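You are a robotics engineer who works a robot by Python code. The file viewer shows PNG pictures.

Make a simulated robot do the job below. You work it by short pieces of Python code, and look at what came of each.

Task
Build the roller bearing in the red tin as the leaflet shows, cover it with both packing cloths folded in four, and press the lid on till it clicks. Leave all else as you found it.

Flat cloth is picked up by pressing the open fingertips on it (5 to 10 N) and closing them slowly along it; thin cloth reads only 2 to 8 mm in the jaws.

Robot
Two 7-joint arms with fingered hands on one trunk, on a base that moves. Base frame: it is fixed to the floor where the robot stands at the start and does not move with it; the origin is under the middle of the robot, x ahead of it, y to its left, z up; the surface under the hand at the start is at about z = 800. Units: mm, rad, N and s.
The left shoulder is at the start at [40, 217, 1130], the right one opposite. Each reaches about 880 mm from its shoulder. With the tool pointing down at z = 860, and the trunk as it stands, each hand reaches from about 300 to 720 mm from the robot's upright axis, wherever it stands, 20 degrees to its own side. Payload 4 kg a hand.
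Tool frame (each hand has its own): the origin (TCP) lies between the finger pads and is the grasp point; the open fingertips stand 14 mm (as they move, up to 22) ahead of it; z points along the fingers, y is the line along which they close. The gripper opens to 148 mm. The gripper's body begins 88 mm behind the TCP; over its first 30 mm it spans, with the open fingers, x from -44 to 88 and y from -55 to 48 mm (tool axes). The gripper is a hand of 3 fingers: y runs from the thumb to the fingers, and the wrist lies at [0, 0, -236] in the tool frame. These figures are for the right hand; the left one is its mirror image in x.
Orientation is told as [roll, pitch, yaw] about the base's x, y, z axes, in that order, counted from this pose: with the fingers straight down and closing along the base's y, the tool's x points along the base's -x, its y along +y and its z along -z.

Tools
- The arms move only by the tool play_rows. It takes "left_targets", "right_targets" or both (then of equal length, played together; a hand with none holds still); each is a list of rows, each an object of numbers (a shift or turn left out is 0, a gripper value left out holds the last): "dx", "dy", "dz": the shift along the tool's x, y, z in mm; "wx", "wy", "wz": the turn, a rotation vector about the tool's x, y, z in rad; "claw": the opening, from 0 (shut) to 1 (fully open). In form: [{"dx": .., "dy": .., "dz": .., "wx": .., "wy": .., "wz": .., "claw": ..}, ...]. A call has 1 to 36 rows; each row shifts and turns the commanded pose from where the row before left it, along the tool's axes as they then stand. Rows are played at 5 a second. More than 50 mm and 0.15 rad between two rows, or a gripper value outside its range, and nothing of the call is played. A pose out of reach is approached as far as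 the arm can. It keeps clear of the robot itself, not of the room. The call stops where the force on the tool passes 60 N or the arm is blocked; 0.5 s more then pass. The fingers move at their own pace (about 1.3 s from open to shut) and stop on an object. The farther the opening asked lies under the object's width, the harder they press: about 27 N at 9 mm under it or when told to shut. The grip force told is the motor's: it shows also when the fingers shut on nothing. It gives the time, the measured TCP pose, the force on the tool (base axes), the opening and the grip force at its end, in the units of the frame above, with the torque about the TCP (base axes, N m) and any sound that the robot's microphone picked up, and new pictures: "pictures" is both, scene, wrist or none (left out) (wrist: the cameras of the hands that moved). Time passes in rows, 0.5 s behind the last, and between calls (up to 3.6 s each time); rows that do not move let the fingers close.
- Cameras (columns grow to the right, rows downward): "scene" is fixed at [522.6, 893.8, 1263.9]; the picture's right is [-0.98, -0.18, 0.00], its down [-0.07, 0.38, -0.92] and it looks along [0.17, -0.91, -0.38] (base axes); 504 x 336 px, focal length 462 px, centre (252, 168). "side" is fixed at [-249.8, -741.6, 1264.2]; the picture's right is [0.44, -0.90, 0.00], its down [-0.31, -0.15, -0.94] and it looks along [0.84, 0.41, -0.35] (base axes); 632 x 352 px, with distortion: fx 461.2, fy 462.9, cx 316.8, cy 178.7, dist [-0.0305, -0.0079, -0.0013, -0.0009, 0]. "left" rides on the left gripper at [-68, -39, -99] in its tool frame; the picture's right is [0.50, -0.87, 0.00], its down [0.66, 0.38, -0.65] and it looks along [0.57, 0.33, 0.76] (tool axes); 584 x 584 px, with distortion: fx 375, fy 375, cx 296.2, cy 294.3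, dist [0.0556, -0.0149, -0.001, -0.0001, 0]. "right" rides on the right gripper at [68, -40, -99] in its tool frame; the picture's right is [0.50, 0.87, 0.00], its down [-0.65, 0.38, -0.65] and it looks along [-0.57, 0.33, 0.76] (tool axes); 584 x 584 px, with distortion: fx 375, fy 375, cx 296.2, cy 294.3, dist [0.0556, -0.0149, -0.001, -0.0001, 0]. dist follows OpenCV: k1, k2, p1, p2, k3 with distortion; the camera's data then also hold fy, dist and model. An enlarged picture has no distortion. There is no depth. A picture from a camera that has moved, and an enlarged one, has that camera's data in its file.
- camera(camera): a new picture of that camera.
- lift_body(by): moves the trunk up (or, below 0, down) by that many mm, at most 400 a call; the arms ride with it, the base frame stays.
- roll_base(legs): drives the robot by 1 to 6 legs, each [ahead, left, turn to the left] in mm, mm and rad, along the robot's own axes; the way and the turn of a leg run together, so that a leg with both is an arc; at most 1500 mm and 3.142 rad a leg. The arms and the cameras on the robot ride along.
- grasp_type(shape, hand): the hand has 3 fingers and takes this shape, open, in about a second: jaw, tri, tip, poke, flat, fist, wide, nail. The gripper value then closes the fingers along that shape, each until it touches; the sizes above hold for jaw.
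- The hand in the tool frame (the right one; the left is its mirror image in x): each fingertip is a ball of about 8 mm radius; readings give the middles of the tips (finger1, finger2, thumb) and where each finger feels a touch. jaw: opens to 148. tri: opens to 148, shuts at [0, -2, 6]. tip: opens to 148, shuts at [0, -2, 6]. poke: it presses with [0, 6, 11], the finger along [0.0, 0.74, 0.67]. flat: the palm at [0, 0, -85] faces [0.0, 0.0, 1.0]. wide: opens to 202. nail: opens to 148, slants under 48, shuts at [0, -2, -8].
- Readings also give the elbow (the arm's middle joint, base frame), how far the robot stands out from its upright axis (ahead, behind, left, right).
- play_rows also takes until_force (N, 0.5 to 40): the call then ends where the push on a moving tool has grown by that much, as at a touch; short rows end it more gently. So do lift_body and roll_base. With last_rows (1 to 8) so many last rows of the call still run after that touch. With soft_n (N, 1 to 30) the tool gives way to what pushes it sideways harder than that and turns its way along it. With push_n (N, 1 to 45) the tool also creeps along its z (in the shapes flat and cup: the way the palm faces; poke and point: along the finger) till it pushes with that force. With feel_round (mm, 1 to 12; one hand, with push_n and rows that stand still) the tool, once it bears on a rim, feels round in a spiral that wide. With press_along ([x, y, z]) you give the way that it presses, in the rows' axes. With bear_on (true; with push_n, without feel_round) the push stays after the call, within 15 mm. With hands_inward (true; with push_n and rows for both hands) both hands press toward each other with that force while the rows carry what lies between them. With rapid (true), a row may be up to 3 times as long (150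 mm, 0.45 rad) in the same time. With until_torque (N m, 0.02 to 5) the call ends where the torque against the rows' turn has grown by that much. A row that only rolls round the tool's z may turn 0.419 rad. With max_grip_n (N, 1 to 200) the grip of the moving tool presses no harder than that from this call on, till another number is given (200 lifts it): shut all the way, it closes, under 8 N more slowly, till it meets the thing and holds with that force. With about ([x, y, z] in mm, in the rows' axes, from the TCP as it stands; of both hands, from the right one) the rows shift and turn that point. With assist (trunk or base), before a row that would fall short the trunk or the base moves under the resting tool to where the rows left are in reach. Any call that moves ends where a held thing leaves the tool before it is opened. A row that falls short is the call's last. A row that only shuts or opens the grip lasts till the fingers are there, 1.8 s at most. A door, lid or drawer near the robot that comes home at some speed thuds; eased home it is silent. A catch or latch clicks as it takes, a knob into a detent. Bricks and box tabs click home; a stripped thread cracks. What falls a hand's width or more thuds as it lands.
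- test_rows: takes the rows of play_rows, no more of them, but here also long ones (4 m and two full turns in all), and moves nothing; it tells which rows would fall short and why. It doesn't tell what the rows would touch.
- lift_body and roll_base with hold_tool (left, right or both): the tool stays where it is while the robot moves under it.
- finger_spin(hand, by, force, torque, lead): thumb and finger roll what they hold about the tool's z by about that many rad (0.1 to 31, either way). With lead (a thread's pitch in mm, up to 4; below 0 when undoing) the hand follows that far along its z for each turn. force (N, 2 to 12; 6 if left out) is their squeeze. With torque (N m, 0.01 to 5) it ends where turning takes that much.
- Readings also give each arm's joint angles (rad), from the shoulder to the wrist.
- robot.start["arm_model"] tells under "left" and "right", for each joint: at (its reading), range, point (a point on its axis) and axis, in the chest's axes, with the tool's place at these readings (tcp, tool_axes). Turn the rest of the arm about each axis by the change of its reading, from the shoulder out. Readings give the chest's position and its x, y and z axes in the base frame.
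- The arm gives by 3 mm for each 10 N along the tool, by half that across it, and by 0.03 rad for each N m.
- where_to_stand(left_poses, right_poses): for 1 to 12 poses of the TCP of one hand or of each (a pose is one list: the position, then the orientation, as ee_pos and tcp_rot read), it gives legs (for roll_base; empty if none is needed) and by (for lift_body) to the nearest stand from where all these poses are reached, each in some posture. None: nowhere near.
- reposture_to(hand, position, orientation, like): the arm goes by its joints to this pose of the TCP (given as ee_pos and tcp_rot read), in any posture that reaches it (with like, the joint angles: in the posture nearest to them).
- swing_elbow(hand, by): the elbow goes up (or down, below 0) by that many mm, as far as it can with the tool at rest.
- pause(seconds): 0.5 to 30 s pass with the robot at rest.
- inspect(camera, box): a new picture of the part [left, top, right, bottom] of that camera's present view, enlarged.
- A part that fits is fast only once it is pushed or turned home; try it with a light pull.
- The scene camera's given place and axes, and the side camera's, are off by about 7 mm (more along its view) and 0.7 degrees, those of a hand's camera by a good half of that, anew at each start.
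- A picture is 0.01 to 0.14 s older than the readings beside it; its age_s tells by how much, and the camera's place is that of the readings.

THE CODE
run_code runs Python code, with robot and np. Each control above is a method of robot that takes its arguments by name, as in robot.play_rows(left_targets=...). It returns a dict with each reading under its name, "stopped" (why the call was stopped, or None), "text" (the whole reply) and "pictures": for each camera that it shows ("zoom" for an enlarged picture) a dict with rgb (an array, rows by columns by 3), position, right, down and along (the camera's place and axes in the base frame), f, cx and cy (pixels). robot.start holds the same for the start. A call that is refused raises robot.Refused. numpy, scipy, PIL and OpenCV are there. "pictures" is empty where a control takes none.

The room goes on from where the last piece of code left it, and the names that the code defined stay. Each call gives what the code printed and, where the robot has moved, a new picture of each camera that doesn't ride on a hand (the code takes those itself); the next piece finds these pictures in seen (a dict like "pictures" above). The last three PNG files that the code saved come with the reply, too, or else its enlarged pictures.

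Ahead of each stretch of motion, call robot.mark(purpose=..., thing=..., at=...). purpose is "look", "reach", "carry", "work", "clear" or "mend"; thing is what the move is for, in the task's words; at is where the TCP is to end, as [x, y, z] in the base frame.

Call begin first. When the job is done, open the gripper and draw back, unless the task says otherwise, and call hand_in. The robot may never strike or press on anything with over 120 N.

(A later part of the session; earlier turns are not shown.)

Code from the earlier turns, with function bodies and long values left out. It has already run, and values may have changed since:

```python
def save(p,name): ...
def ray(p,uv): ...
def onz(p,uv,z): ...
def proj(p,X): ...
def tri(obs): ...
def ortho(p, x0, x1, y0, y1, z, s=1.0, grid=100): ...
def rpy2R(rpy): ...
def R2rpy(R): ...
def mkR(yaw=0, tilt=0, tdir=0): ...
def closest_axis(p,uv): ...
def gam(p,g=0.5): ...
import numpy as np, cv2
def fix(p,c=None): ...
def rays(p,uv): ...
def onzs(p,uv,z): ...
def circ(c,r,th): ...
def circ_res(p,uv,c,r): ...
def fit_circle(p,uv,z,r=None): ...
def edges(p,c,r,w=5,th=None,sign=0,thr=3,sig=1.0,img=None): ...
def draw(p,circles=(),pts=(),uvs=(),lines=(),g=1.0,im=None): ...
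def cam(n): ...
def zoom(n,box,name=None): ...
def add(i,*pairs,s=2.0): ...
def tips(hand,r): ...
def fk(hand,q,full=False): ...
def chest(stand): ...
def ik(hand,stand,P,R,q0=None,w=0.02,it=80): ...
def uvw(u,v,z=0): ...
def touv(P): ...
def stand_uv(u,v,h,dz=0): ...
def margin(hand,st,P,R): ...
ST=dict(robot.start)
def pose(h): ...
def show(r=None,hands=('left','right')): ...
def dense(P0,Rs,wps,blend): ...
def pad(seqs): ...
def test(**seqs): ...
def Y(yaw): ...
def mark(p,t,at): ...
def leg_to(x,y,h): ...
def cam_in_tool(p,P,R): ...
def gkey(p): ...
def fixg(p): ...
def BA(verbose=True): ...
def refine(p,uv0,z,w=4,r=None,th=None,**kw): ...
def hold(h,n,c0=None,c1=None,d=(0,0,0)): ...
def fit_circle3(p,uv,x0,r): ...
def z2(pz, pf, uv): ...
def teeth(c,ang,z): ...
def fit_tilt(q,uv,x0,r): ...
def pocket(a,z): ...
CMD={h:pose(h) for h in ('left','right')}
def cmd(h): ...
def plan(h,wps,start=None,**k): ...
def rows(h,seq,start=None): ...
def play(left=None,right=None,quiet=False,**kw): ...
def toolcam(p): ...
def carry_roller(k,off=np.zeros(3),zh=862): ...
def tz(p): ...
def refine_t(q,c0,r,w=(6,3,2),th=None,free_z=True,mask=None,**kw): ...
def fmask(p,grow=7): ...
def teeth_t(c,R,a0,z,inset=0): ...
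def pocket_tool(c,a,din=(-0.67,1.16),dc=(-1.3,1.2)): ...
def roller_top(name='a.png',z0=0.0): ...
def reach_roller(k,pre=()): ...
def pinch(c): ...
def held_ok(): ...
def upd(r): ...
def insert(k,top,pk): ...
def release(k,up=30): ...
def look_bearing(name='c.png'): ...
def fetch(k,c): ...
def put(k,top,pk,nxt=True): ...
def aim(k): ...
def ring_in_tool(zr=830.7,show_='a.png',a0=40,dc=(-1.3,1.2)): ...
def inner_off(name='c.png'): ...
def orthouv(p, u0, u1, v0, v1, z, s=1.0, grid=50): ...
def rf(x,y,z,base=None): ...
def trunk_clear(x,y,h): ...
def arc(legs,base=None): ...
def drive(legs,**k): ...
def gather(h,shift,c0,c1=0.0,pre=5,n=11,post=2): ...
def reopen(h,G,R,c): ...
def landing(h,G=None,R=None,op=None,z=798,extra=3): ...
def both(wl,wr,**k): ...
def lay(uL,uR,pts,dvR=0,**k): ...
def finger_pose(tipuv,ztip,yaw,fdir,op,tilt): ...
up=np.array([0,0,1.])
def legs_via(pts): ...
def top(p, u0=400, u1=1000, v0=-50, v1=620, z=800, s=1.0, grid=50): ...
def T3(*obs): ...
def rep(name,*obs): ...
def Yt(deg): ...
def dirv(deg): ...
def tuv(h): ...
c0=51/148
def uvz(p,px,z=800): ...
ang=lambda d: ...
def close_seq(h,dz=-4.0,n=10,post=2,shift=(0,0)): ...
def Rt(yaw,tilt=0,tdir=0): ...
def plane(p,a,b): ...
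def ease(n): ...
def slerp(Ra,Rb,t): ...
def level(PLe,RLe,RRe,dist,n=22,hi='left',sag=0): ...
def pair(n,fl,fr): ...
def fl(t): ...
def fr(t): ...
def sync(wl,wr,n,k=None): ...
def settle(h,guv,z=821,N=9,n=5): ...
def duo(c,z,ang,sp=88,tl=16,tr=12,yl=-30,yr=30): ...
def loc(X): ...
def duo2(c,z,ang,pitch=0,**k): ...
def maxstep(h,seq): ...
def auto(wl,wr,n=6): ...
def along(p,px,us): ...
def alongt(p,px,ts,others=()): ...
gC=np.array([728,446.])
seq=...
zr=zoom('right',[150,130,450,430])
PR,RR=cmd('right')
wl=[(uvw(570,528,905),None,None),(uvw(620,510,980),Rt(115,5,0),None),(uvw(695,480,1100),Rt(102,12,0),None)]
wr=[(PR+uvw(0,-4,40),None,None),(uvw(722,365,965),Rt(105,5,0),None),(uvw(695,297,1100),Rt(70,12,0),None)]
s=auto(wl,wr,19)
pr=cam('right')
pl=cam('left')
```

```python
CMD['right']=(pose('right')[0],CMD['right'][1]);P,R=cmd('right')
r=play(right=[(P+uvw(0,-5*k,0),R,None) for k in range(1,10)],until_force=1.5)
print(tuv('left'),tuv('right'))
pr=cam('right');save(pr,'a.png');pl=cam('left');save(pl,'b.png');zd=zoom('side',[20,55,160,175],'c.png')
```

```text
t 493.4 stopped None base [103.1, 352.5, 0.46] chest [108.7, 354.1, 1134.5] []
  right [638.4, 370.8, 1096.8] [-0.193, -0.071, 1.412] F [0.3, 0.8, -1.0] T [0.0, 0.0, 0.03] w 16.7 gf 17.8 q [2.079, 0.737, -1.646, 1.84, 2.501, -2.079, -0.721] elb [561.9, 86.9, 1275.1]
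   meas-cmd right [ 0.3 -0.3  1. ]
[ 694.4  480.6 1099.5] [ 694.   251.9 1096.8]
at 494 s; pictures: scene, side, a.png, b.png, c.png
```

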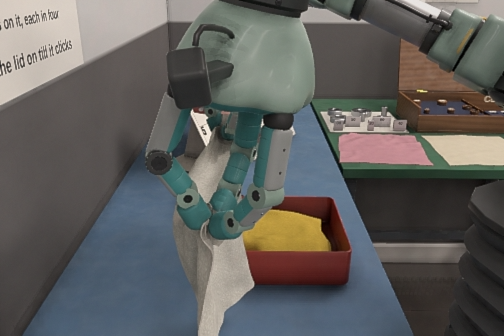

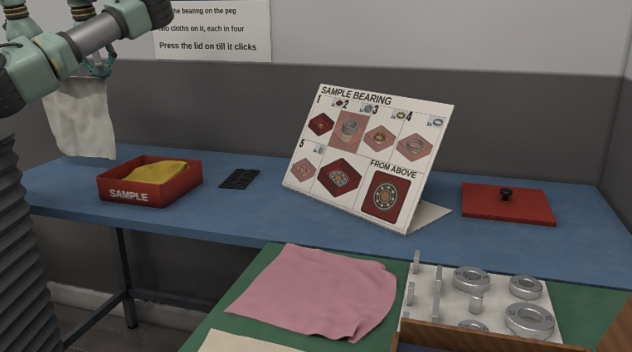

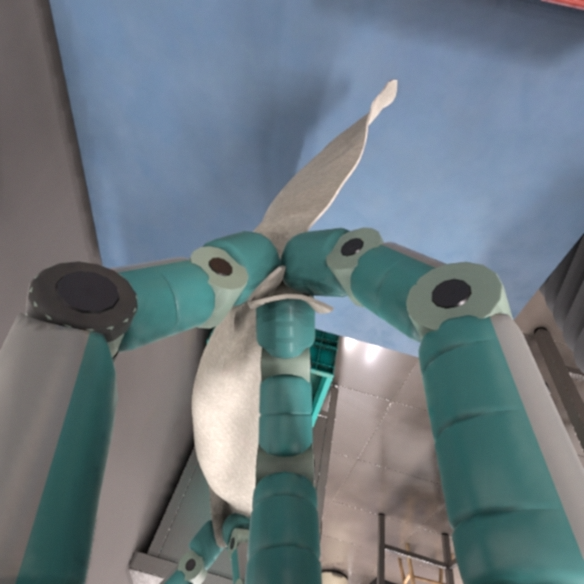

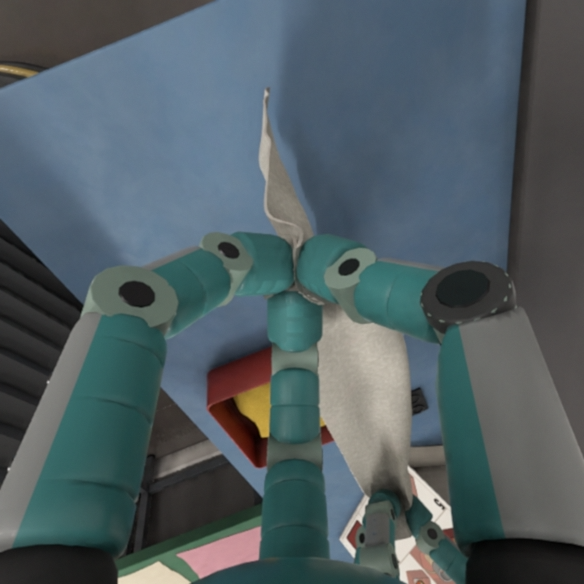

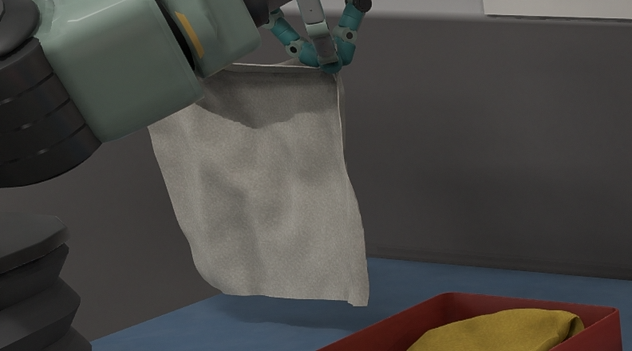

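```python
zr=zoom('right',[330,50,450,170],'a.png');zl=zoom('left',[210,60,330,180],'b.png');zd2=zoom('side',[50,130,130,175],'c.png')
D=rep('D',(pr,(396,80)),(zd,(367,305)))
A=rep('A',(pl,(267,88)),(zd,(222,293)))
print(np.linalg.norm(A-D),np.linalg.norm(A-pose('left')[0]),np.linalg.norm(D-pose('right')[0]))
```

```text
D uv [665.8 224. ] z 856.3 res [[1.2, 3.9], [3.0, 0.1]]
A uv [732.2 482.5] z 825.1 res [[6.7, 3.2], [-6.1, 1.9]]
268.73398307286624 276.99202986246206 243.69525046737013
at 494 s; pictures: a.png, b.png, c.png
```

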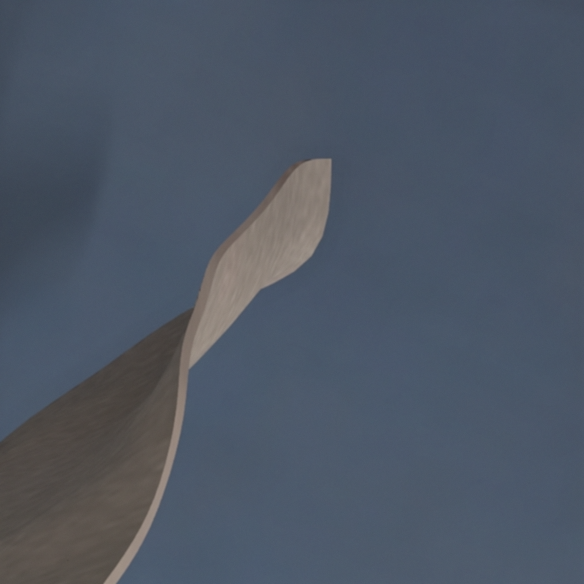

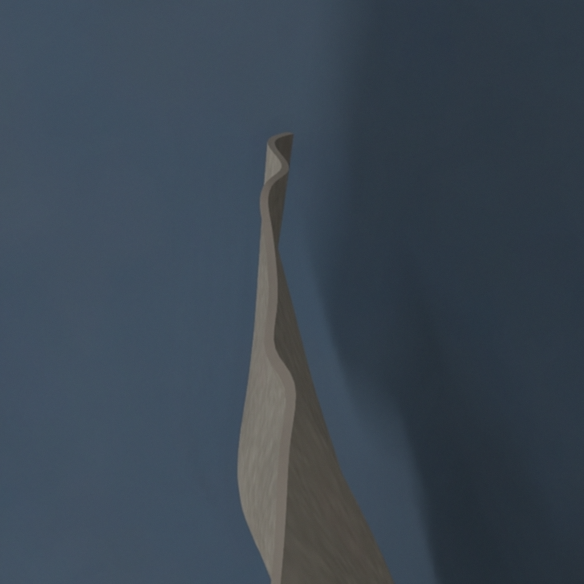

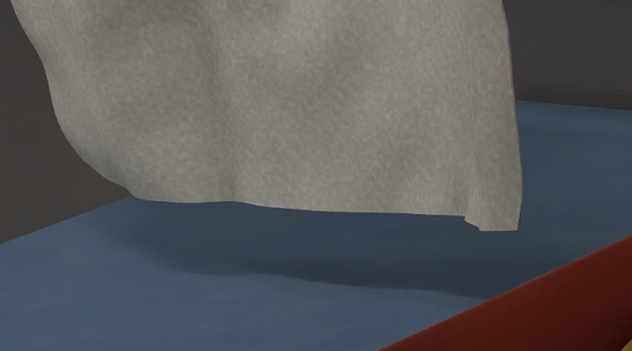

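```python
for h in CMD: CMD[h]=(pose(h)[0],CMD[h][1])
vL,vR=484,257
s1=auto([(uvw(565,vL,1062),Rt(102,5,0),None)],[(uvw(565,vR,1058),Rt(70,5,0),None)],10)
CM=dict(CMD)
for h in CMD: CMD[h]=s1[h][-1][:2]
wl=[(uvw(580,vL,1044),None,None),(uvw(640,vL,1002),None,None),(uvw(735,vL,918),Rt(102,0,0),None)]
wr=[(uvw(580,vR,1038),None,None),(uvw(640,vR,996),None,None),(uvw(735,vR,912),Rt(70,0,0),None)]
s2=auto(wl,wr,14);CMD.update(CM)
s={h:s1[h]+s2[h] for h in s1}
test(**s)
mark('work','fold the grey packing cloth in half',s['right'][-1][0])
r=play(**s)
pr=cam('right');save(pr,'a.png');pl=cam('left');save(pl,'b.png');zd=zoom('side',[10,110,150,210],'c.png')
```

```text
24 rows: every row is in reach
left fingertips at the last pose, as now bent (base frame): [[632.0, 611.0, 916.0], [637.0, 597.0, 917.0], [647.0, 610.0, 916.0]]
right fingertips at the last pose, as now bent (base frame): [[674.0, 375.0, 909.0], [676.0, 390.0, 910.0], [689.0, 380.0, 908.0]]
t 499.2 stopped None base [103.1, 352.5, 0.46] chest [107.8, 353.6, 1133.0] []
  left [639.0, 605.9, 919.2] [-0.002, -0.003, 1.957] F [0.0, -0.6, 1.3] T [0.01, 0.01, 0.01] w 15.2 gf 18.4 q [1.808, 0.007, -2.004, 1.023, -1.618, 1.604, 0.368] elb [374.2, 701.9, 1207.7]
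  right [679.0, 382.8, 910.8] [0.0, 0.004, 1.401] F [-0.2, 0.7, 0.3] T [-0.02, 0.02, 0.02] w 16.6 gf 17.7 q [1.627, 0.705, -1.607, 1.644, 2.222, -1.906, -0.967] elb [594.6, 116.0, 1150.5]
   meas-cmd left [ 1.3 -0.6  1.2]
   meas-cmd right [ 1.1 -0.3 -1.2]
at 499 s; pictures: scene, side, a.png, b.png, c.png
```

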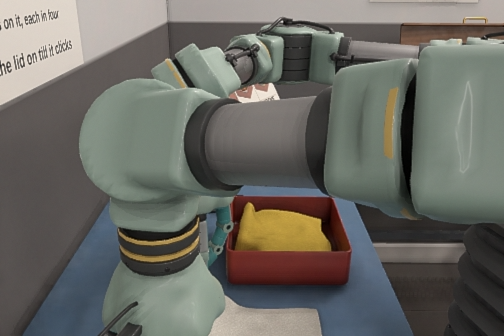

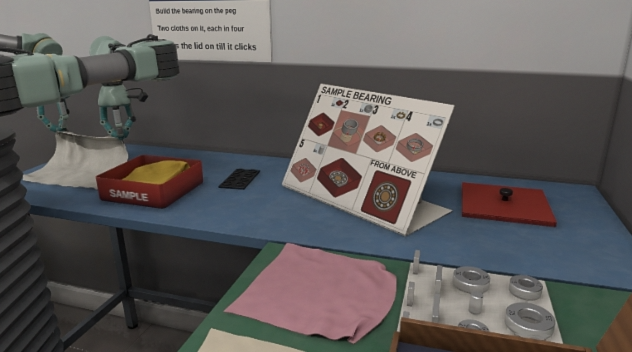

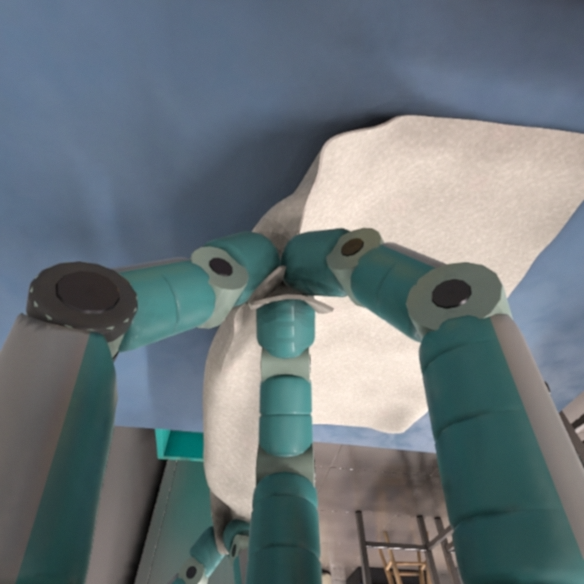

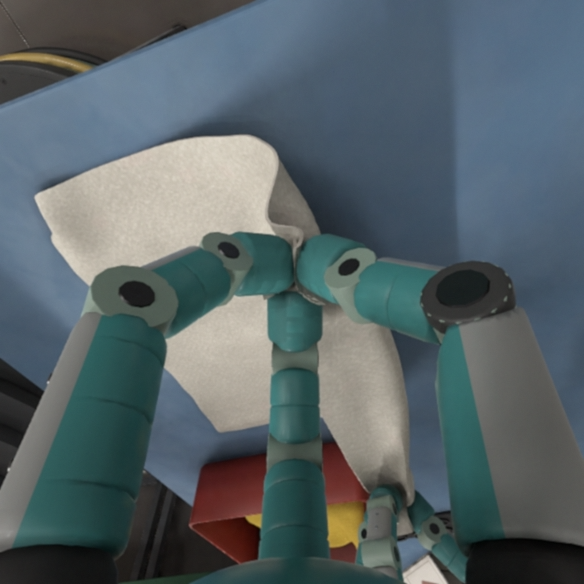

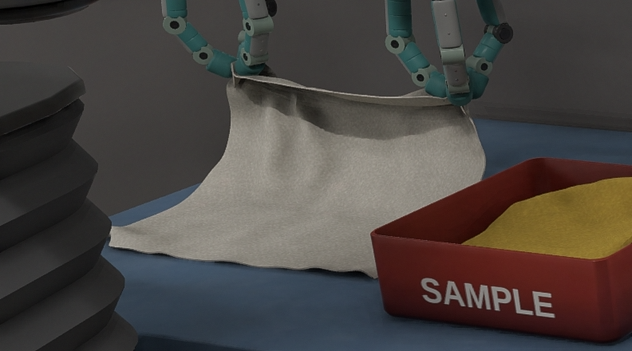

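```python
ps=cam('scene')
A=rep('A',(pl,(36,197)),(zd,(112,228)))
print('A',uvz(pl,(36,197),801),'D',uvz(pl,(219,432),801),uvz(ps,(318,310),801),'mid',uvz(pl,(165,365),801),uvz(pl,(85,285),801),uvz(pr,(510,292),801))
save(np.hstack([top(pr,500,800,180,560,801,0.6,20),top(pl,500,800,180,560,801,0.6,20)]),'a.png')
```

```text
A uv [588.6 507.2] z 807.6 res [[8.1, 1.6], [-5.3, -1.0]]
A [579.36  507.843] D [564.102 225.015] [564.259 227.299] mid [568.092 343.25 ] [561.674 441.689] [568.118 320.385]
at 499 s; pictures: a.png
```

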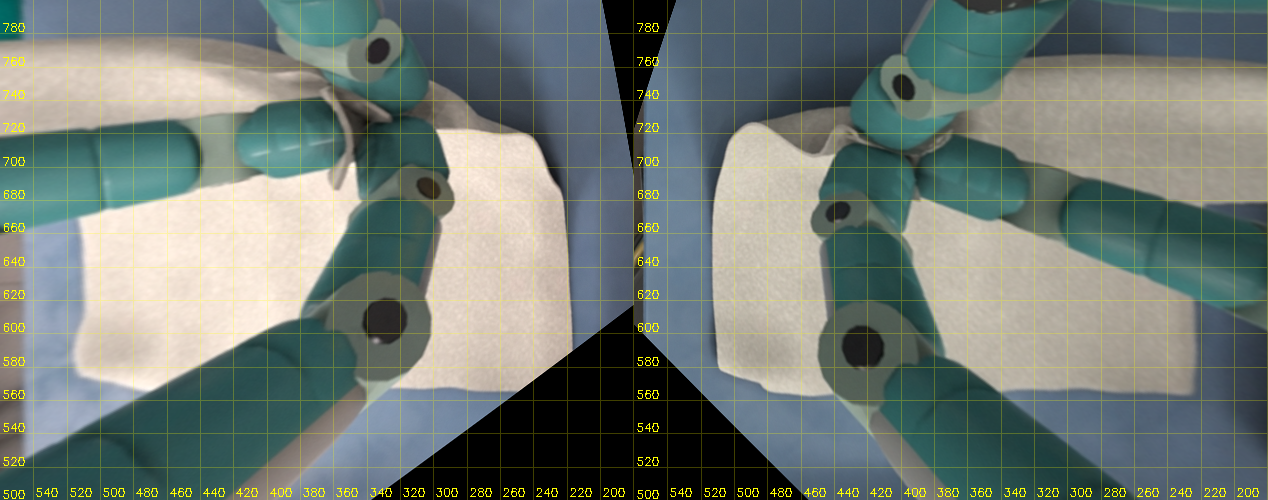

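```python
for h in CMD: CMD[h]=(pose(h)[0],CMD[h][1])
wl=[(uvw(685,483,906),None,None),(uvw(628,483,872),None,None),(uvw(591,483,832),Rt(102,12,180),None)]
wr=[(uvw(685,256,902),None,None),(uvw(630,256,870),None,None),(uvw(594,256,832),Rt(70,12,180),None)]
s=auto(wl,wr,13);test(**s)
r=play(**s)
pr=cam('right');save(pr,'a.png');pl=cam('left');save(pl,'b.png');zd=zoom('side',[10,120,130,210],'c.png')
```

```text
13 rows: every row is in reach
left fingertips at the last pose, as now bent (base frame): [[489.0, 585.0, 830.0], [494.0, 571.0, 830.0], [503.0, 584.0, 827.0]]
right fingertips at the last pose, as now bent (base frame): [[534.0, 349.0, 831.0], [536.0, 364.0, 831.0], [549.0, 354.0, 827.0]]
t 502.3 stopped None base [103.1, 352.5, 0.46] chest [108.6, 354.2, 1134.0] []
  left [494.6, 579.0, 830.9] [0.206, -0.041, 1.952] F [0.1, 0.7, -0.5] T [-0.05, 0.01, -0.02] w 15.2 gf 17.6 q [1.728, 0.185, -2.042, 1.574, -1.641, 1.473, 0.747] elb [348.8, 760.6, 1176.5]
  right [538.8, 356.5, 831.5] [0.198, 0.069, 1.411] F [-0.6, 0.5, 0.1] T [-0.01, 0.01, 0.01] w 16.6 gf 18.5 q [1.475, 0.778, -1.676, 2.011, 2.182, -1.752, -0.759] elb [587.7, 86.4, 1104.2]
   meas-cmd left [-1.5 -1.  -1.1]
   meas-cmd right [-0.5 -0.6 -0.5]
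at 502 s; pictures: scene, side, a.png, b.png, c.png
```

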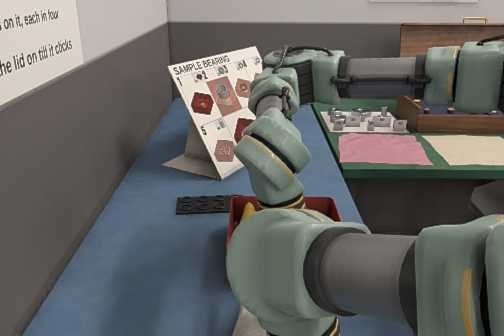

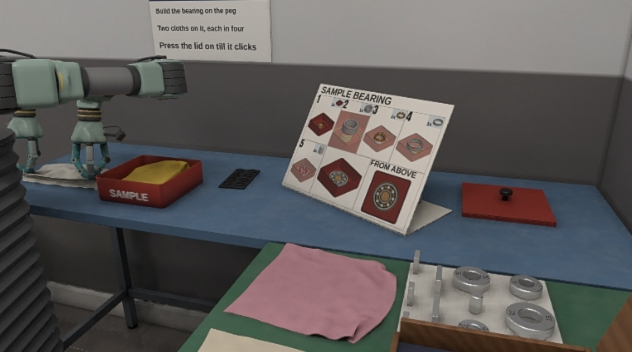

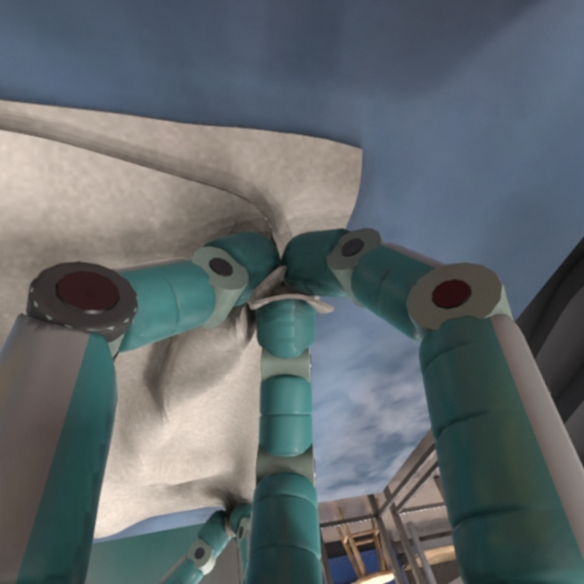

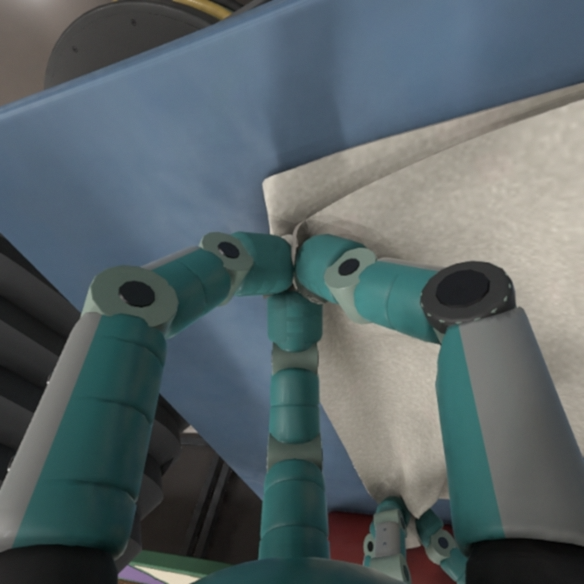

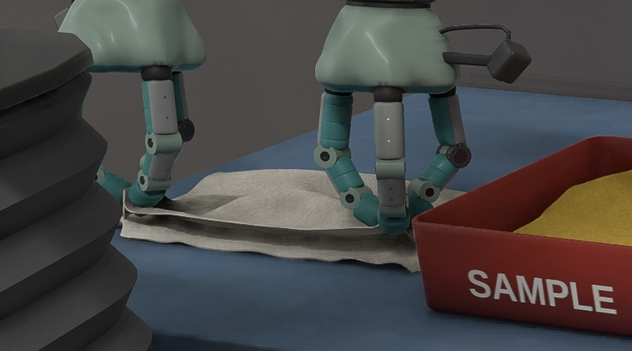

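```python
for h in CMD: CMD[h]=(pose(h)[0],CMD[h][1])
s={}
for h,d in (('left',(-2,2)),('right',(-4,-3))):
    P,R=cmd(h);P1=P+uvw(d[0],d[1],-8)
    s[h]=[((P+P1)/2,R,None),(P1,R,None),(P1,R,0.12),(P1+up*1,R,0.24),(P1+up*3,R,0.34),(P1+up*10,R,0.38),(P1+up*28,R,None),(P1+up*50,R,None),(P1+up*68,R,None),(P1+up*76,R,None)]
mark('clear','let go of the grey packing cloth',s['right'][-1][0])
r=play(**s)
pr=cam('right');save(pr,'a.png');pl=cam('left');save(pl,'b.png');
save(np.hstack([top(pr,520,740,190,550,804,0.6,20),top(pl,520,740,190,550,804,0.6,20)]),'c.png')
```

```text
t 504.8 stopped None base [103.1, 352.5, 0.46] chest [108.5, 354.1, 1134.0] []
  left [494.1, 581.1, 899.3] [0.206, -0.041, 1.952] F [-0.6, 0.2, 0.4] T [0.0, 0.0, -0.01] w 55.9 gf 0.1 q [1.85, 0.211, -1.997, 1.606, -1.578, 1.576, 0.696] elb [337.8, 765.8, 1221.2]
  right [534.9, 352.8, 900.0] [0.198, 0.069, 1.411] F [0.6, -0.5, 0.2] T [0.01, 0.02, -0.01] w 55.7 gf 0.1 q [1.646, 0.798, -1.676, 2.056, 2.372, -1.826, -0.703] elb [585.8, 81.2, 1152.9]
   meas-cmd left [1.8 0.5 0.4]
   meas-cmd right [-0.5 -0.   0.5]
at 505 s; pictures: scene, side, a.png, b.png, c.png
```

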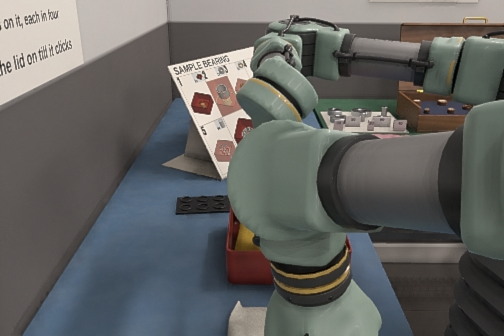

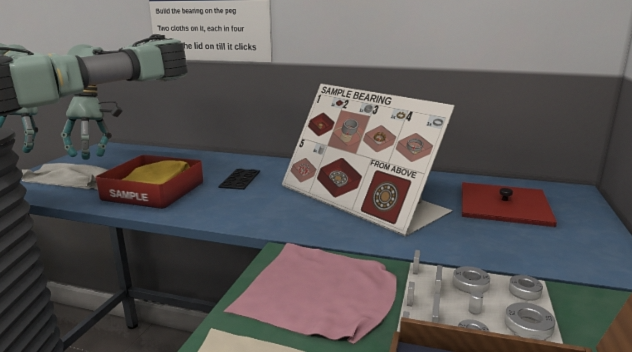

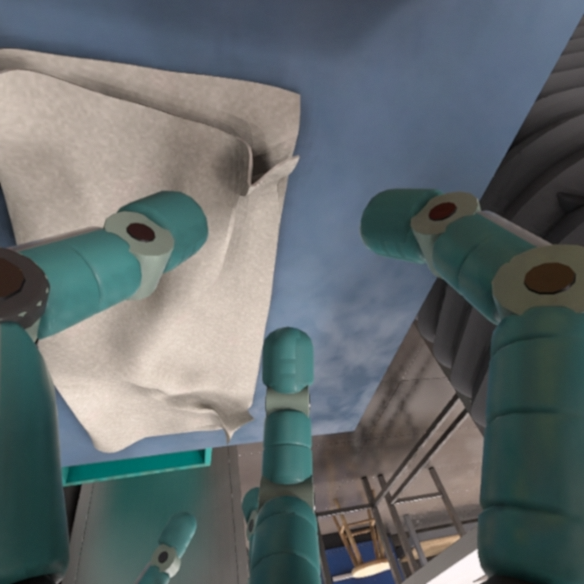

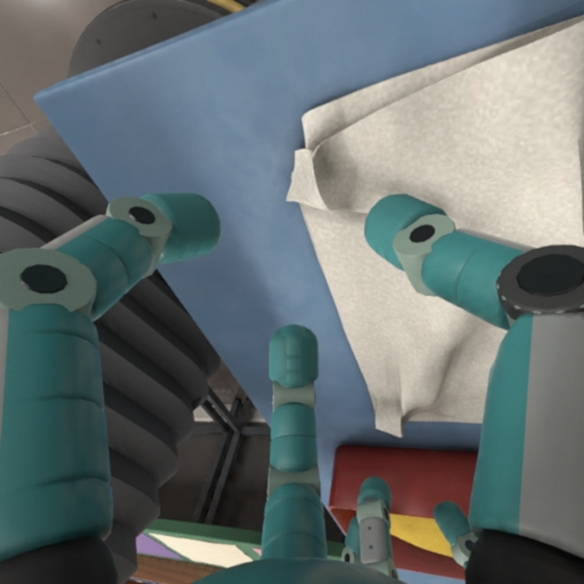

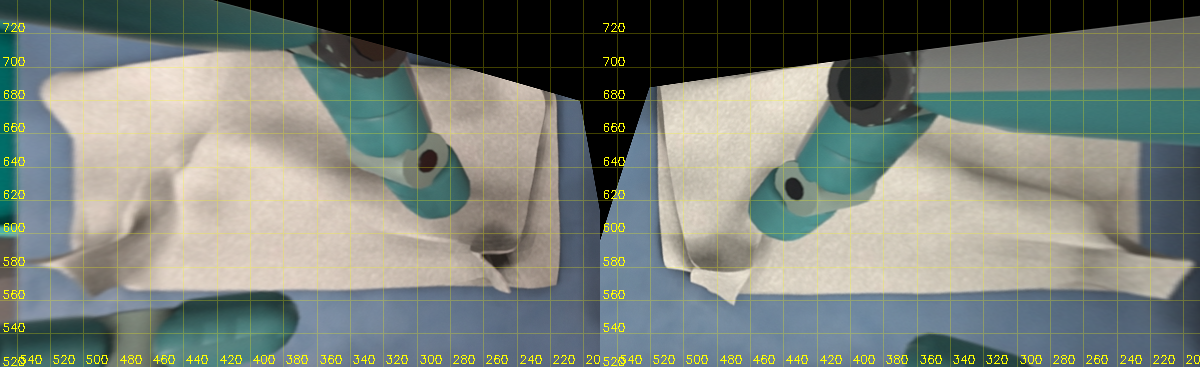

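```python
for h in CMD: CMD[h]=(pose(h)[0],CMD[h][1])
wr=[(uvw(650,315,885),None,None),(uvw(687,367,848),Rt(90),c0)]
wl=[(uvw(575,490,900),None,None),(uvw(570,495,895),Rt(150),c0)]
s=auto(wl,wr,10);test(**s)
mark('reach','middle line of the grey packing cloth',uvw(687,367,816))
r=play(**s)
pr=cam('right');save(draw(fixg(pr),pts=landing('right',z=803,extra=0)),'a.png');pl=cam('left');save(pl,'b.png')
save(np.hstack([top(pr,520,740,190,550,804,0.6,20),top(pl,520,740,190,550,804,0.6,20)]),'c.png')
```

```text
10 rows: every row is in reach
left fingertips at the last pose, as now bent (base frame): [[437.0, 582.0, 889.0], [495.0, 561.0, 889.0], [484.0, 623.0, 889.0]]
right fingertips at the last pose, as now bent (base frame): [[600.0, 449.0, 842.0], [589.0, 510.0, 842.0], [647.0, 489.0, 842.0]]
t 508.0 stopped None base [103.1, 352.5, 0.46] chest [107.3, 353.9, 1133.7] []
  left [472.7, 589.6, 896.2] [-0.001, -0.003, 2.789] F [-0.1, -0.4, -0.1] T [-0.04, -0.01, -0.02] w 51.5 gf 0.2 q [1.868, 0.332, -1.962, 1.918, -1.806, 1.431, 1.854] elb [311.4, 799.2, 1226.0]
  right [610.8, 483.3, 848.0] [0.004, 0.004, 1.749] F [0.2, 0.1, 0.4] T [-0.01, -0.03, 0.01] w 51.3 gf 0.0 q [1.477, 0.459, -1.583, 1.644, 2.068, -1.85, -1.089] elb [598.4, 204.7, 1103.1]
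   meas-cmd left [-0.6  1.5  1.2]
   meas-cmd right [-0.4  0.5 -0. ]
at 508 s; pictures: scene, side, a.png, b.png, c.png
```

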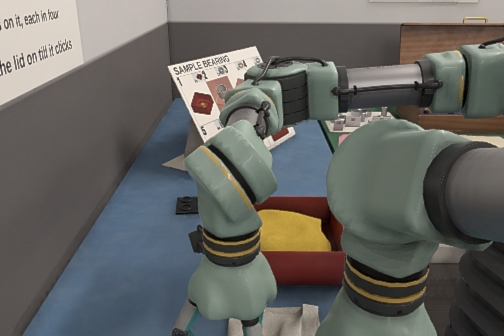

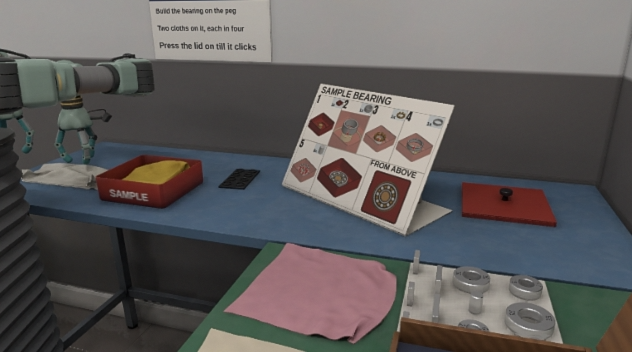

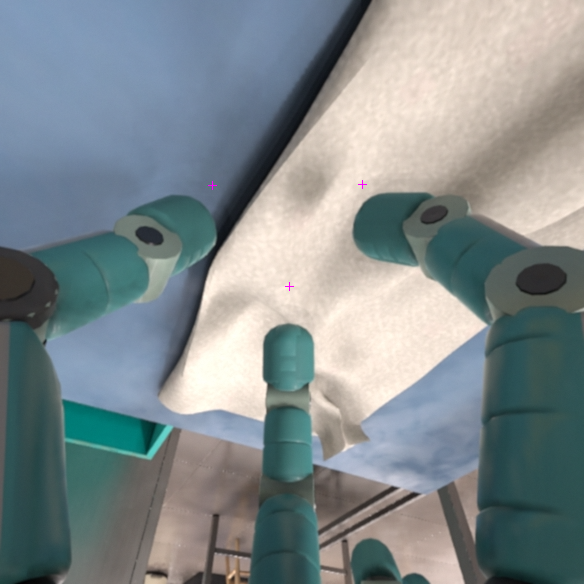

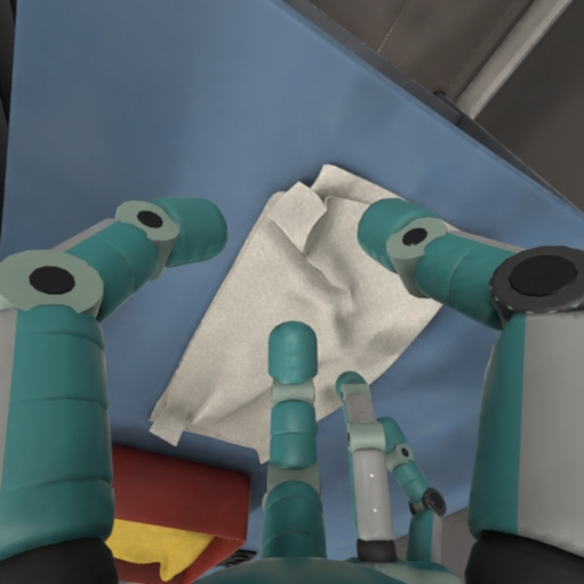

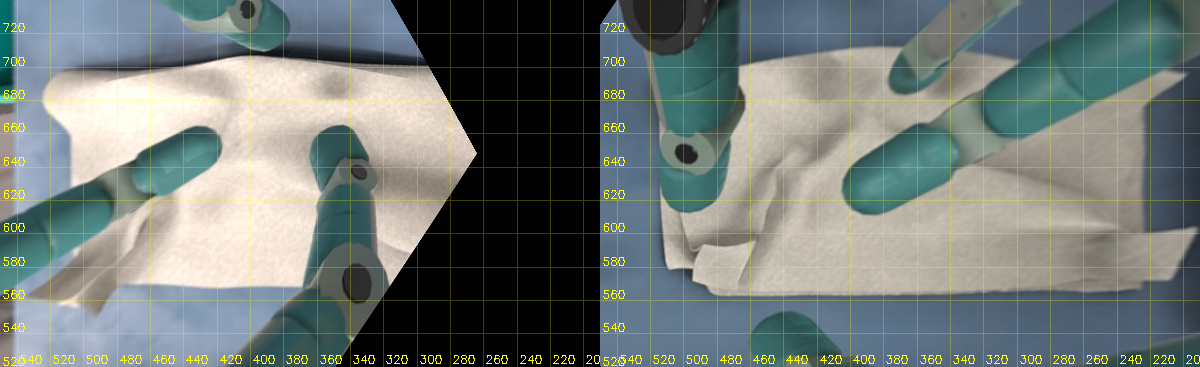

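```python
mark('work','pinch the middle line of the grey packing cloth',uvw(684,367,815))
settle('right',(684,367),z=822)
r=play(right=close_seq('right',dz=-4),push_n=8,max_grip_n=18)
print(tuv('right'),ST['right_fingertips'])
pr=cam('right');save(pr,'a.png');pl=cam('left');save(pl,'b.png')
save(top(pl,520,740,190,550,803,0.6,20),'c.png')
```

```text
t 510.5 stopped None base [103.1, 352.4, 0.46] chest [107.3, 353.1, 1133.2] []
  right [608.1, 482.5, 814.7] [0.007, -0.001, 1.75] F [-0.5, -1.0, 9.4] T [-0.03, 0.16, 0.05] w 52.6 gf 0.0 q [1.407, 0.456, -1.581, 1.628, 1.988, -1.808, -1.119] elb [593.5, 200.2, 1079.3]
   meas-cmd right [0. 0. 0.]
[683.9 367.2 814.7]
t 515.3 stopped None base [103.1, 352.5, 0.46] chest [107.6, 353.4, 1133.2] [('right_touch', [None, None, [0.0, -12.8, 12.8]])]
  right [609.2, 482.7, 811.9] [-0.003, -0.001, 1.749] F [1.0, 0.9, 7.4] T [0.0, -0.06, 0.0] w 18.9 gf 18.3 q [1.401, 0.459, -1.583, 1.639, 1.969, -1.803, -1.114] elb [594.2, 201.7, 1077.4]
   meas-cmd right [0. 0. 0.]
[685.  367.2 811.9] [[7.9, 2.6, 0.9], [-9.2, 5.1, 1.6], [-0.2, -11.6, 3.1]]
at 515 s; pictures: scene, side, a.png, b.png, c.png
```

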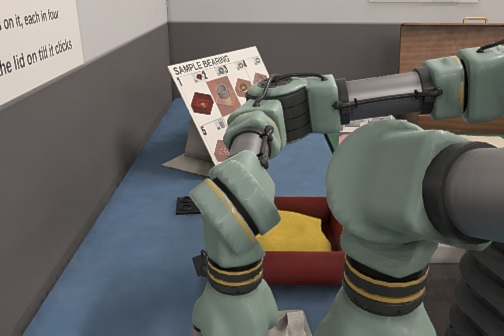

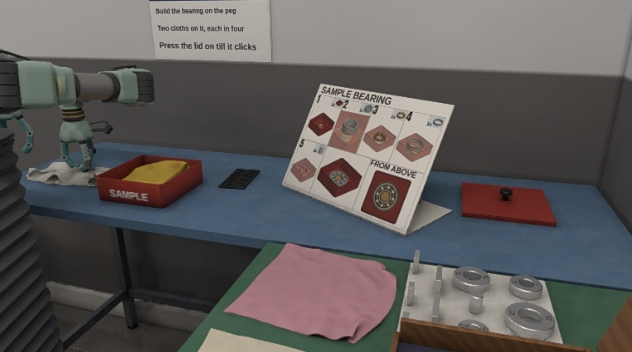

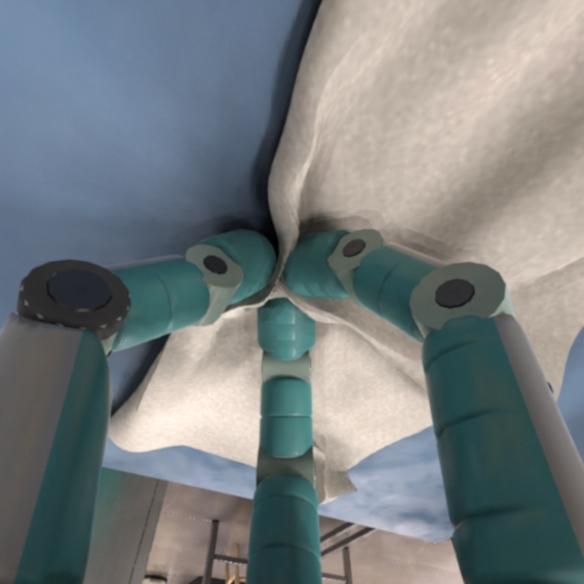

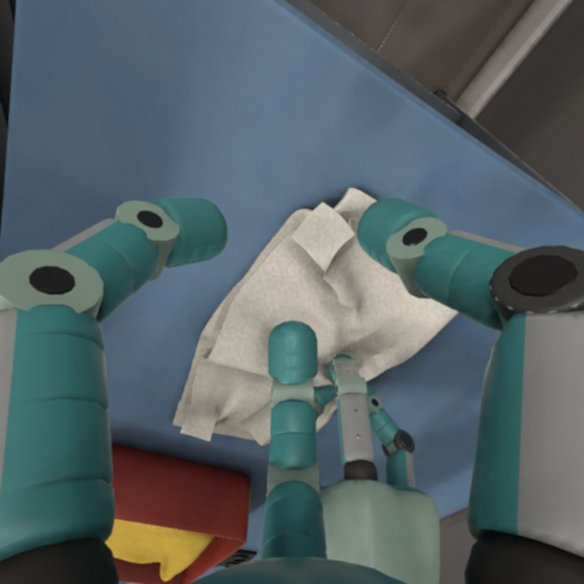

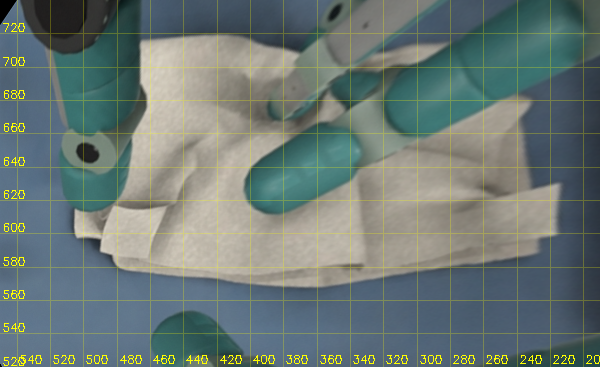

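```python
for h in CMD: CMD[h]=(pose(h)[0],CMD[h][1])
P,R=cmd('right')
wr=[(P+up*8,Rt(90,10,180),None),(P+up*10,Rt(90,26,180),None),(P+up*10,None,None)]
wl=[(uvw(575,460,888),None,None),(uvw(590,385,865),None,None),(uvw(596,365,846),None,None)]
s=auto(wl,wr,11);test(**s)
mark('reach','middle line of the grey packing cloth',uvw(596,365,816))
r=play(**s)
pl=cam('left');save(draw(fixg(pl),pts=landing('left',z=803,extra=0)),'a.png');pr=cam('right');save(pr,'b.png')
save(top(pl,520,740,190,550,803,0.6,20),'c.png')
```

```text
11 rows: every row is in reach
left fingertips at the last pose, as now bent (base frame): [[490.0, 458.0, 839.0], [545.0, 439.0, 839.0], [534.0, 495.0, 839.0]]
right fingertips at the last pose, as now bent (base frame): [[607.0, 473.0, 819.0], [602.0, 489.0, 819.0], [618.0, 483.0, 810.0]]
t 518.1 stopped None base [103.1, 352.5, 0.46] chest [107.5, 353.2, 1134.1] []
  left [522.7, 463.1, 845.3] [-0.001, -0.003, 2.789] F [0.6, -1.0, -0.1] T [0.01, 0.01, 0.01] w 51.5 gf 0.0 q [1.738, -0.037, -1.946, 1.628, -1.817, 1.403, 1.969] elb [385.2, 687.7, 1184.0]
  right [610.1, 482.7, 817.8] [0.458, 0.0, 1.746] F [0.3, -0.4, 0.5] T [-0.02, -0.02, -0.03] w 17.4 gf 17.3 q [1.396, 0.326, -1.573, 1.091, 2.536, -2.058, -1.401] elb [583.5, 249.4, 1072.7]
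   meas-cmd left [ 0.7 -1.7 -0.7]
   meas-cmd right [ 0.9  0.  -4.1]
at 518 s; pictures: scene, side, a.png, b.png, c.png
```

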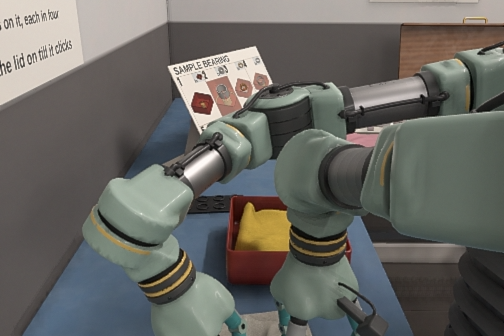

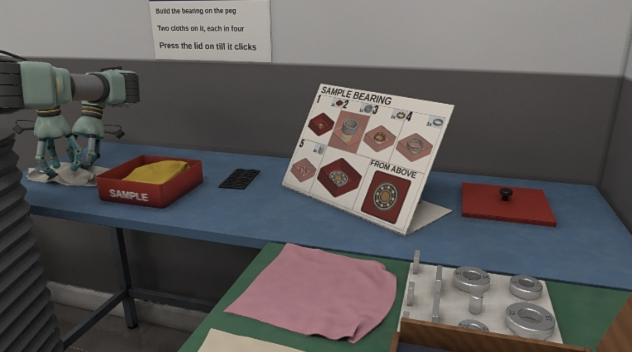

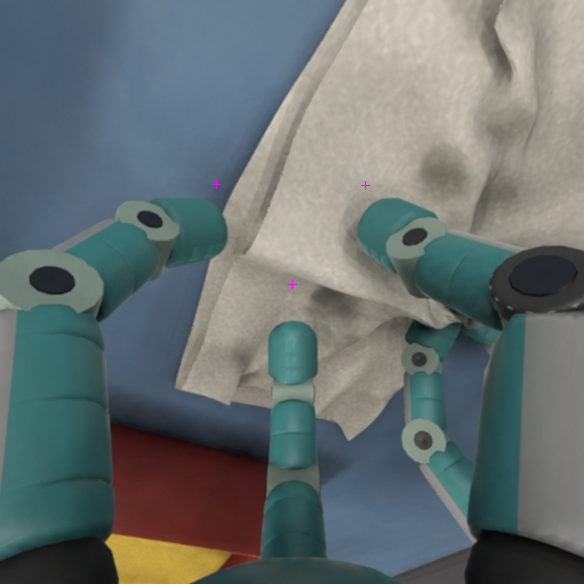

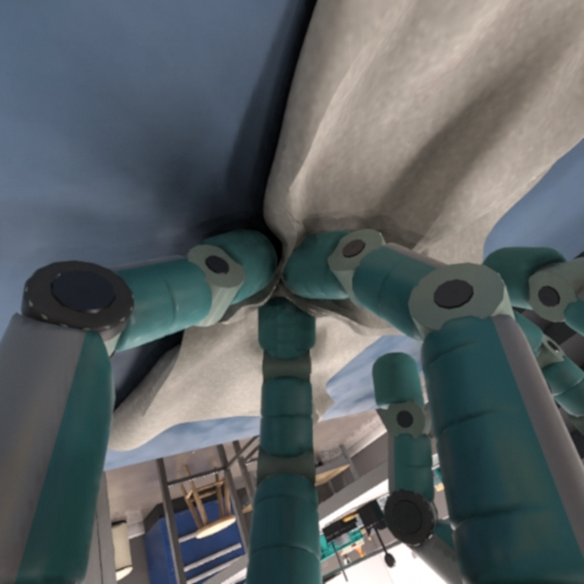

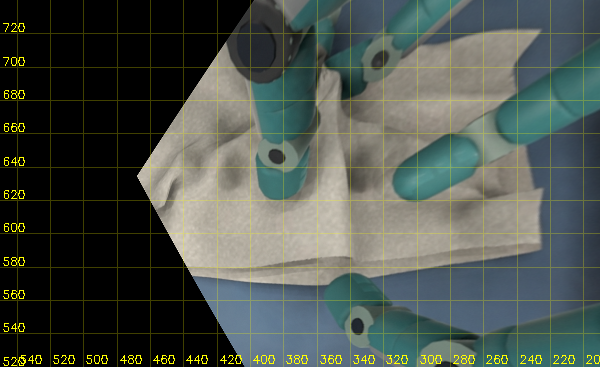

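```python
mark('work','pinch the middle line of the grey packing cloth',uvw(598,363,815))
settle('left',(598,363),z=822)
r=play(left=close_seq('left',dz=-4),push_n=8,max_grip_n=18)
print(tuv('left'),ST['left_fingertips'])
pr=cam('right');save(pr,'a.png');pl=cam('left');save(pl,'b.png')
```

```text
t 520.6 stopped None base [103.1, 352.5, 0.46] chest [106.9, 353.4, 1134.5] [('left_touch', [[-30.4, 13.9, 14.8], None, None])]
  left [525.0, 463.0, 815.2] [-0.001, 0.005, 2.793] F [-0.8, 0.5, 10.3] T [0.0, -0.19, 0.01] w 51.8 gf 0.1 q [1.681, -0.047, -1.979, 1.604, -1.861, 1.363, 1.99] elb [389.1, 684.4, 1163.6]
   meas-cmd left [0. 0. 0.]
[598.7 362.7 815.2]
t 524.8 stopped None base [103.1, 352.4, 0.46] chest [107.2, 353.7, 1134.4] []
  left [525.4, 464.7, 813.2] [0.0, 0.002, 2.792] F [-0.4, 0.7, 7.8] T [-0.01, 0.02, 0.05] w 20.3 gf 18.0 q [1.676, -0.049, -1.981, 1.599, -1.861, 1.363, 1.986] elb [388.7, 684.7, 1160.5]
   meas-cmd left [0. 0. 0.]
[599.4 364.3 813.2] [[-7.7, 5.0, 1.9], [8.7, 6.0, 1.5], [0.4, -13.9, 3.1]]
at 526 s; pictures: scene, side, a.png, b.png
```

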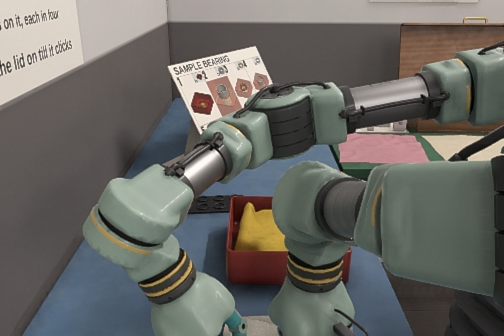

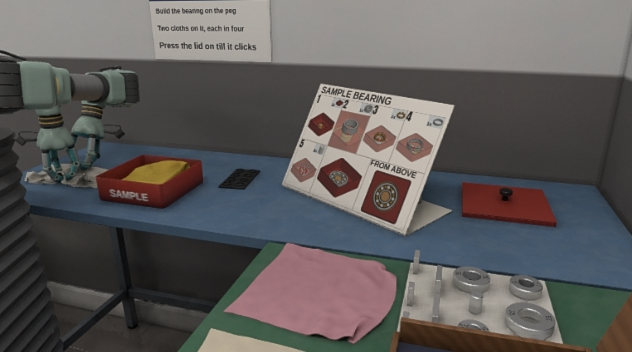

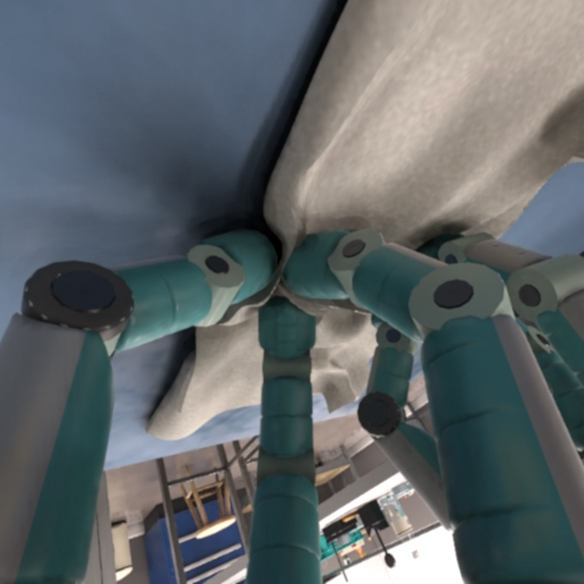

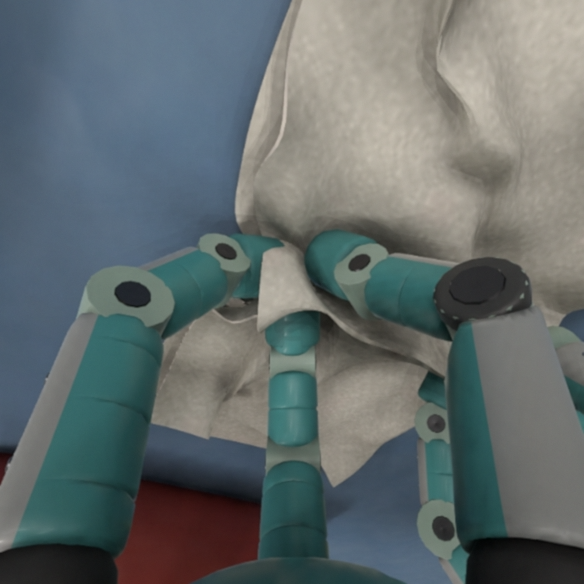

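```python
for h in CMD: CMD[h]=(pose(h)[0],CMD[h][1])
K=dict(yl=-30,yr=-90)
w=[duo((643,366),862,180,85,4,23,**K),duo((650,370),945,172,84,12,18,**K),duo((685,385),1020,106,83,16,14,**K)]
s=auto([a for a,b in w],[b for a,b in w],18);print(len(s['left']),[round(np.linalg.norm(a[0]-b[0])) for a,b in zip(s['left'],s['right'])])
test(**s)
```

```text
23 [87, 86, 86, 86, 85, 85, 85, 85, 85, 85, 85, 84, 83, 81, 77, 74, 72, 71, 72, 74, 77, 80, 83]
23 rows: every row is in reach
left fingertips at the last pose, as now bent (base frame): [[584.0, 544.0, 1012.0], [580.0, 528.0, 1016.0], [600.0, 536.0, 1015.0]]
right fingertips at the last pose, as now bent (base frame): [[616.0, 462.0, 1019.0], [630.0, 471.0, 1020.0], [629.0, 452.0, 1014.0]]
at 529 s; pictures: scene, side
```

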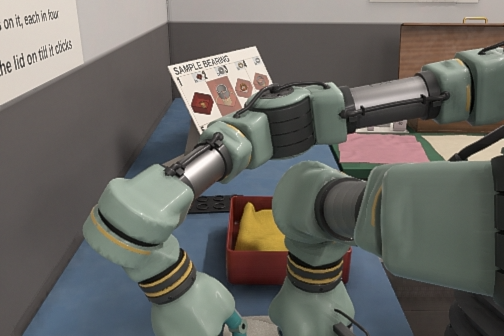

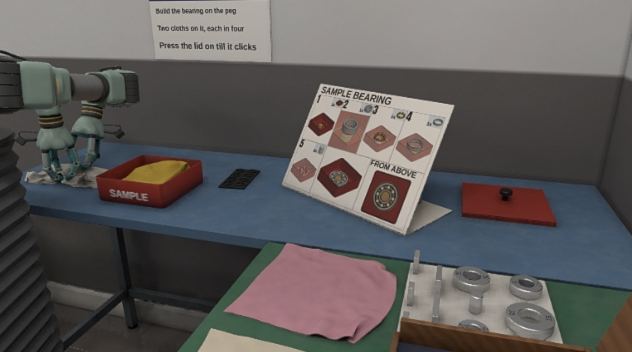

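```python
print(ST['time'],tuv('left'),tuv('right'))
w=[duo((643,366),862,180,85,4,23,**K),duo((650,370),940,172,84,12,18,**K),duo((662,375),975,150,83,14,16,**K),duo((674,380),1000,128,83,15,15,**K),duo((685,385),1020,106,83,16,14,**K)]
s=auto([a for a,b in w],[b for a,b in w],18);print(len(s['left']),[round(np.linalg.norm(a[0]-b[0])) for a,b in zip(s['left'],s['right'])])
test(**s)
mark('carry','grey packing cloth, folded in four, into the tin',uvw(555,20,865))
r=play(**s)
pr=cam('right');save(pr,'a.png');pl=cam('left');save(pl,'b.png');zd=zoom('side',[10,80,150,200],'c.png')
```

```text
524.8 [599.4 364.3 813.2] [685.8 367.1 817.8]
21 [86, 86, 86, 86, 85, 85, 85, 84, 84, 84, 84, 83, 83, 83, 83, 83, 83, 83, 83, 83, 83]
21 rows: every row is in reach
left fingertips at the last pose, as now bent (base frame): [[584.0, 544.0, 1012.0], [580.0, 529.0, 1016.0], [600.0, 536.0, 1015.0]]
right fingertips at the last pose, as now bent (base frame): [[616.0, 462.0, 1019.0], [630.0, 471.0, 1020.0], [629.0, 453.0, 1014.0]]
t 533.5 stopped None base [103.1, 352.5, 0.46] chest [107.2, 353.5, 1132.0] []
  left [587.6, 535.7, 1017.4] [-0.141, 0.243, 1.494] F [-0.4, 0.0, 0.3] T [0.03, -0.01, -0.01] w 17.2 gf 17.9 q [1.936, 0.215, -1.778, 1.461, -1.518, 1.459, 0.234] elb [326.4, 759.0, 1255.1]
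  right [623.9, 460.9, 1020.8] [0.248, 0.005, 0.46] F [-0.4, 1.1, 0.0] T [-0.02, 0.03, 0.0] w 17.4 gf 18.4 q [1.953, 0.616, -1.787, 1.634, 2.506, -1.623, -0.124] elb [579.5, 137.1, 1248.2]
   meas-cmd left [-0.1 -1.7 -2.6]
   meas-cmd right [-0.4 -2.1  0.8]
at 536 s; pictures: scene, side, a.png, b.png, c.png
```

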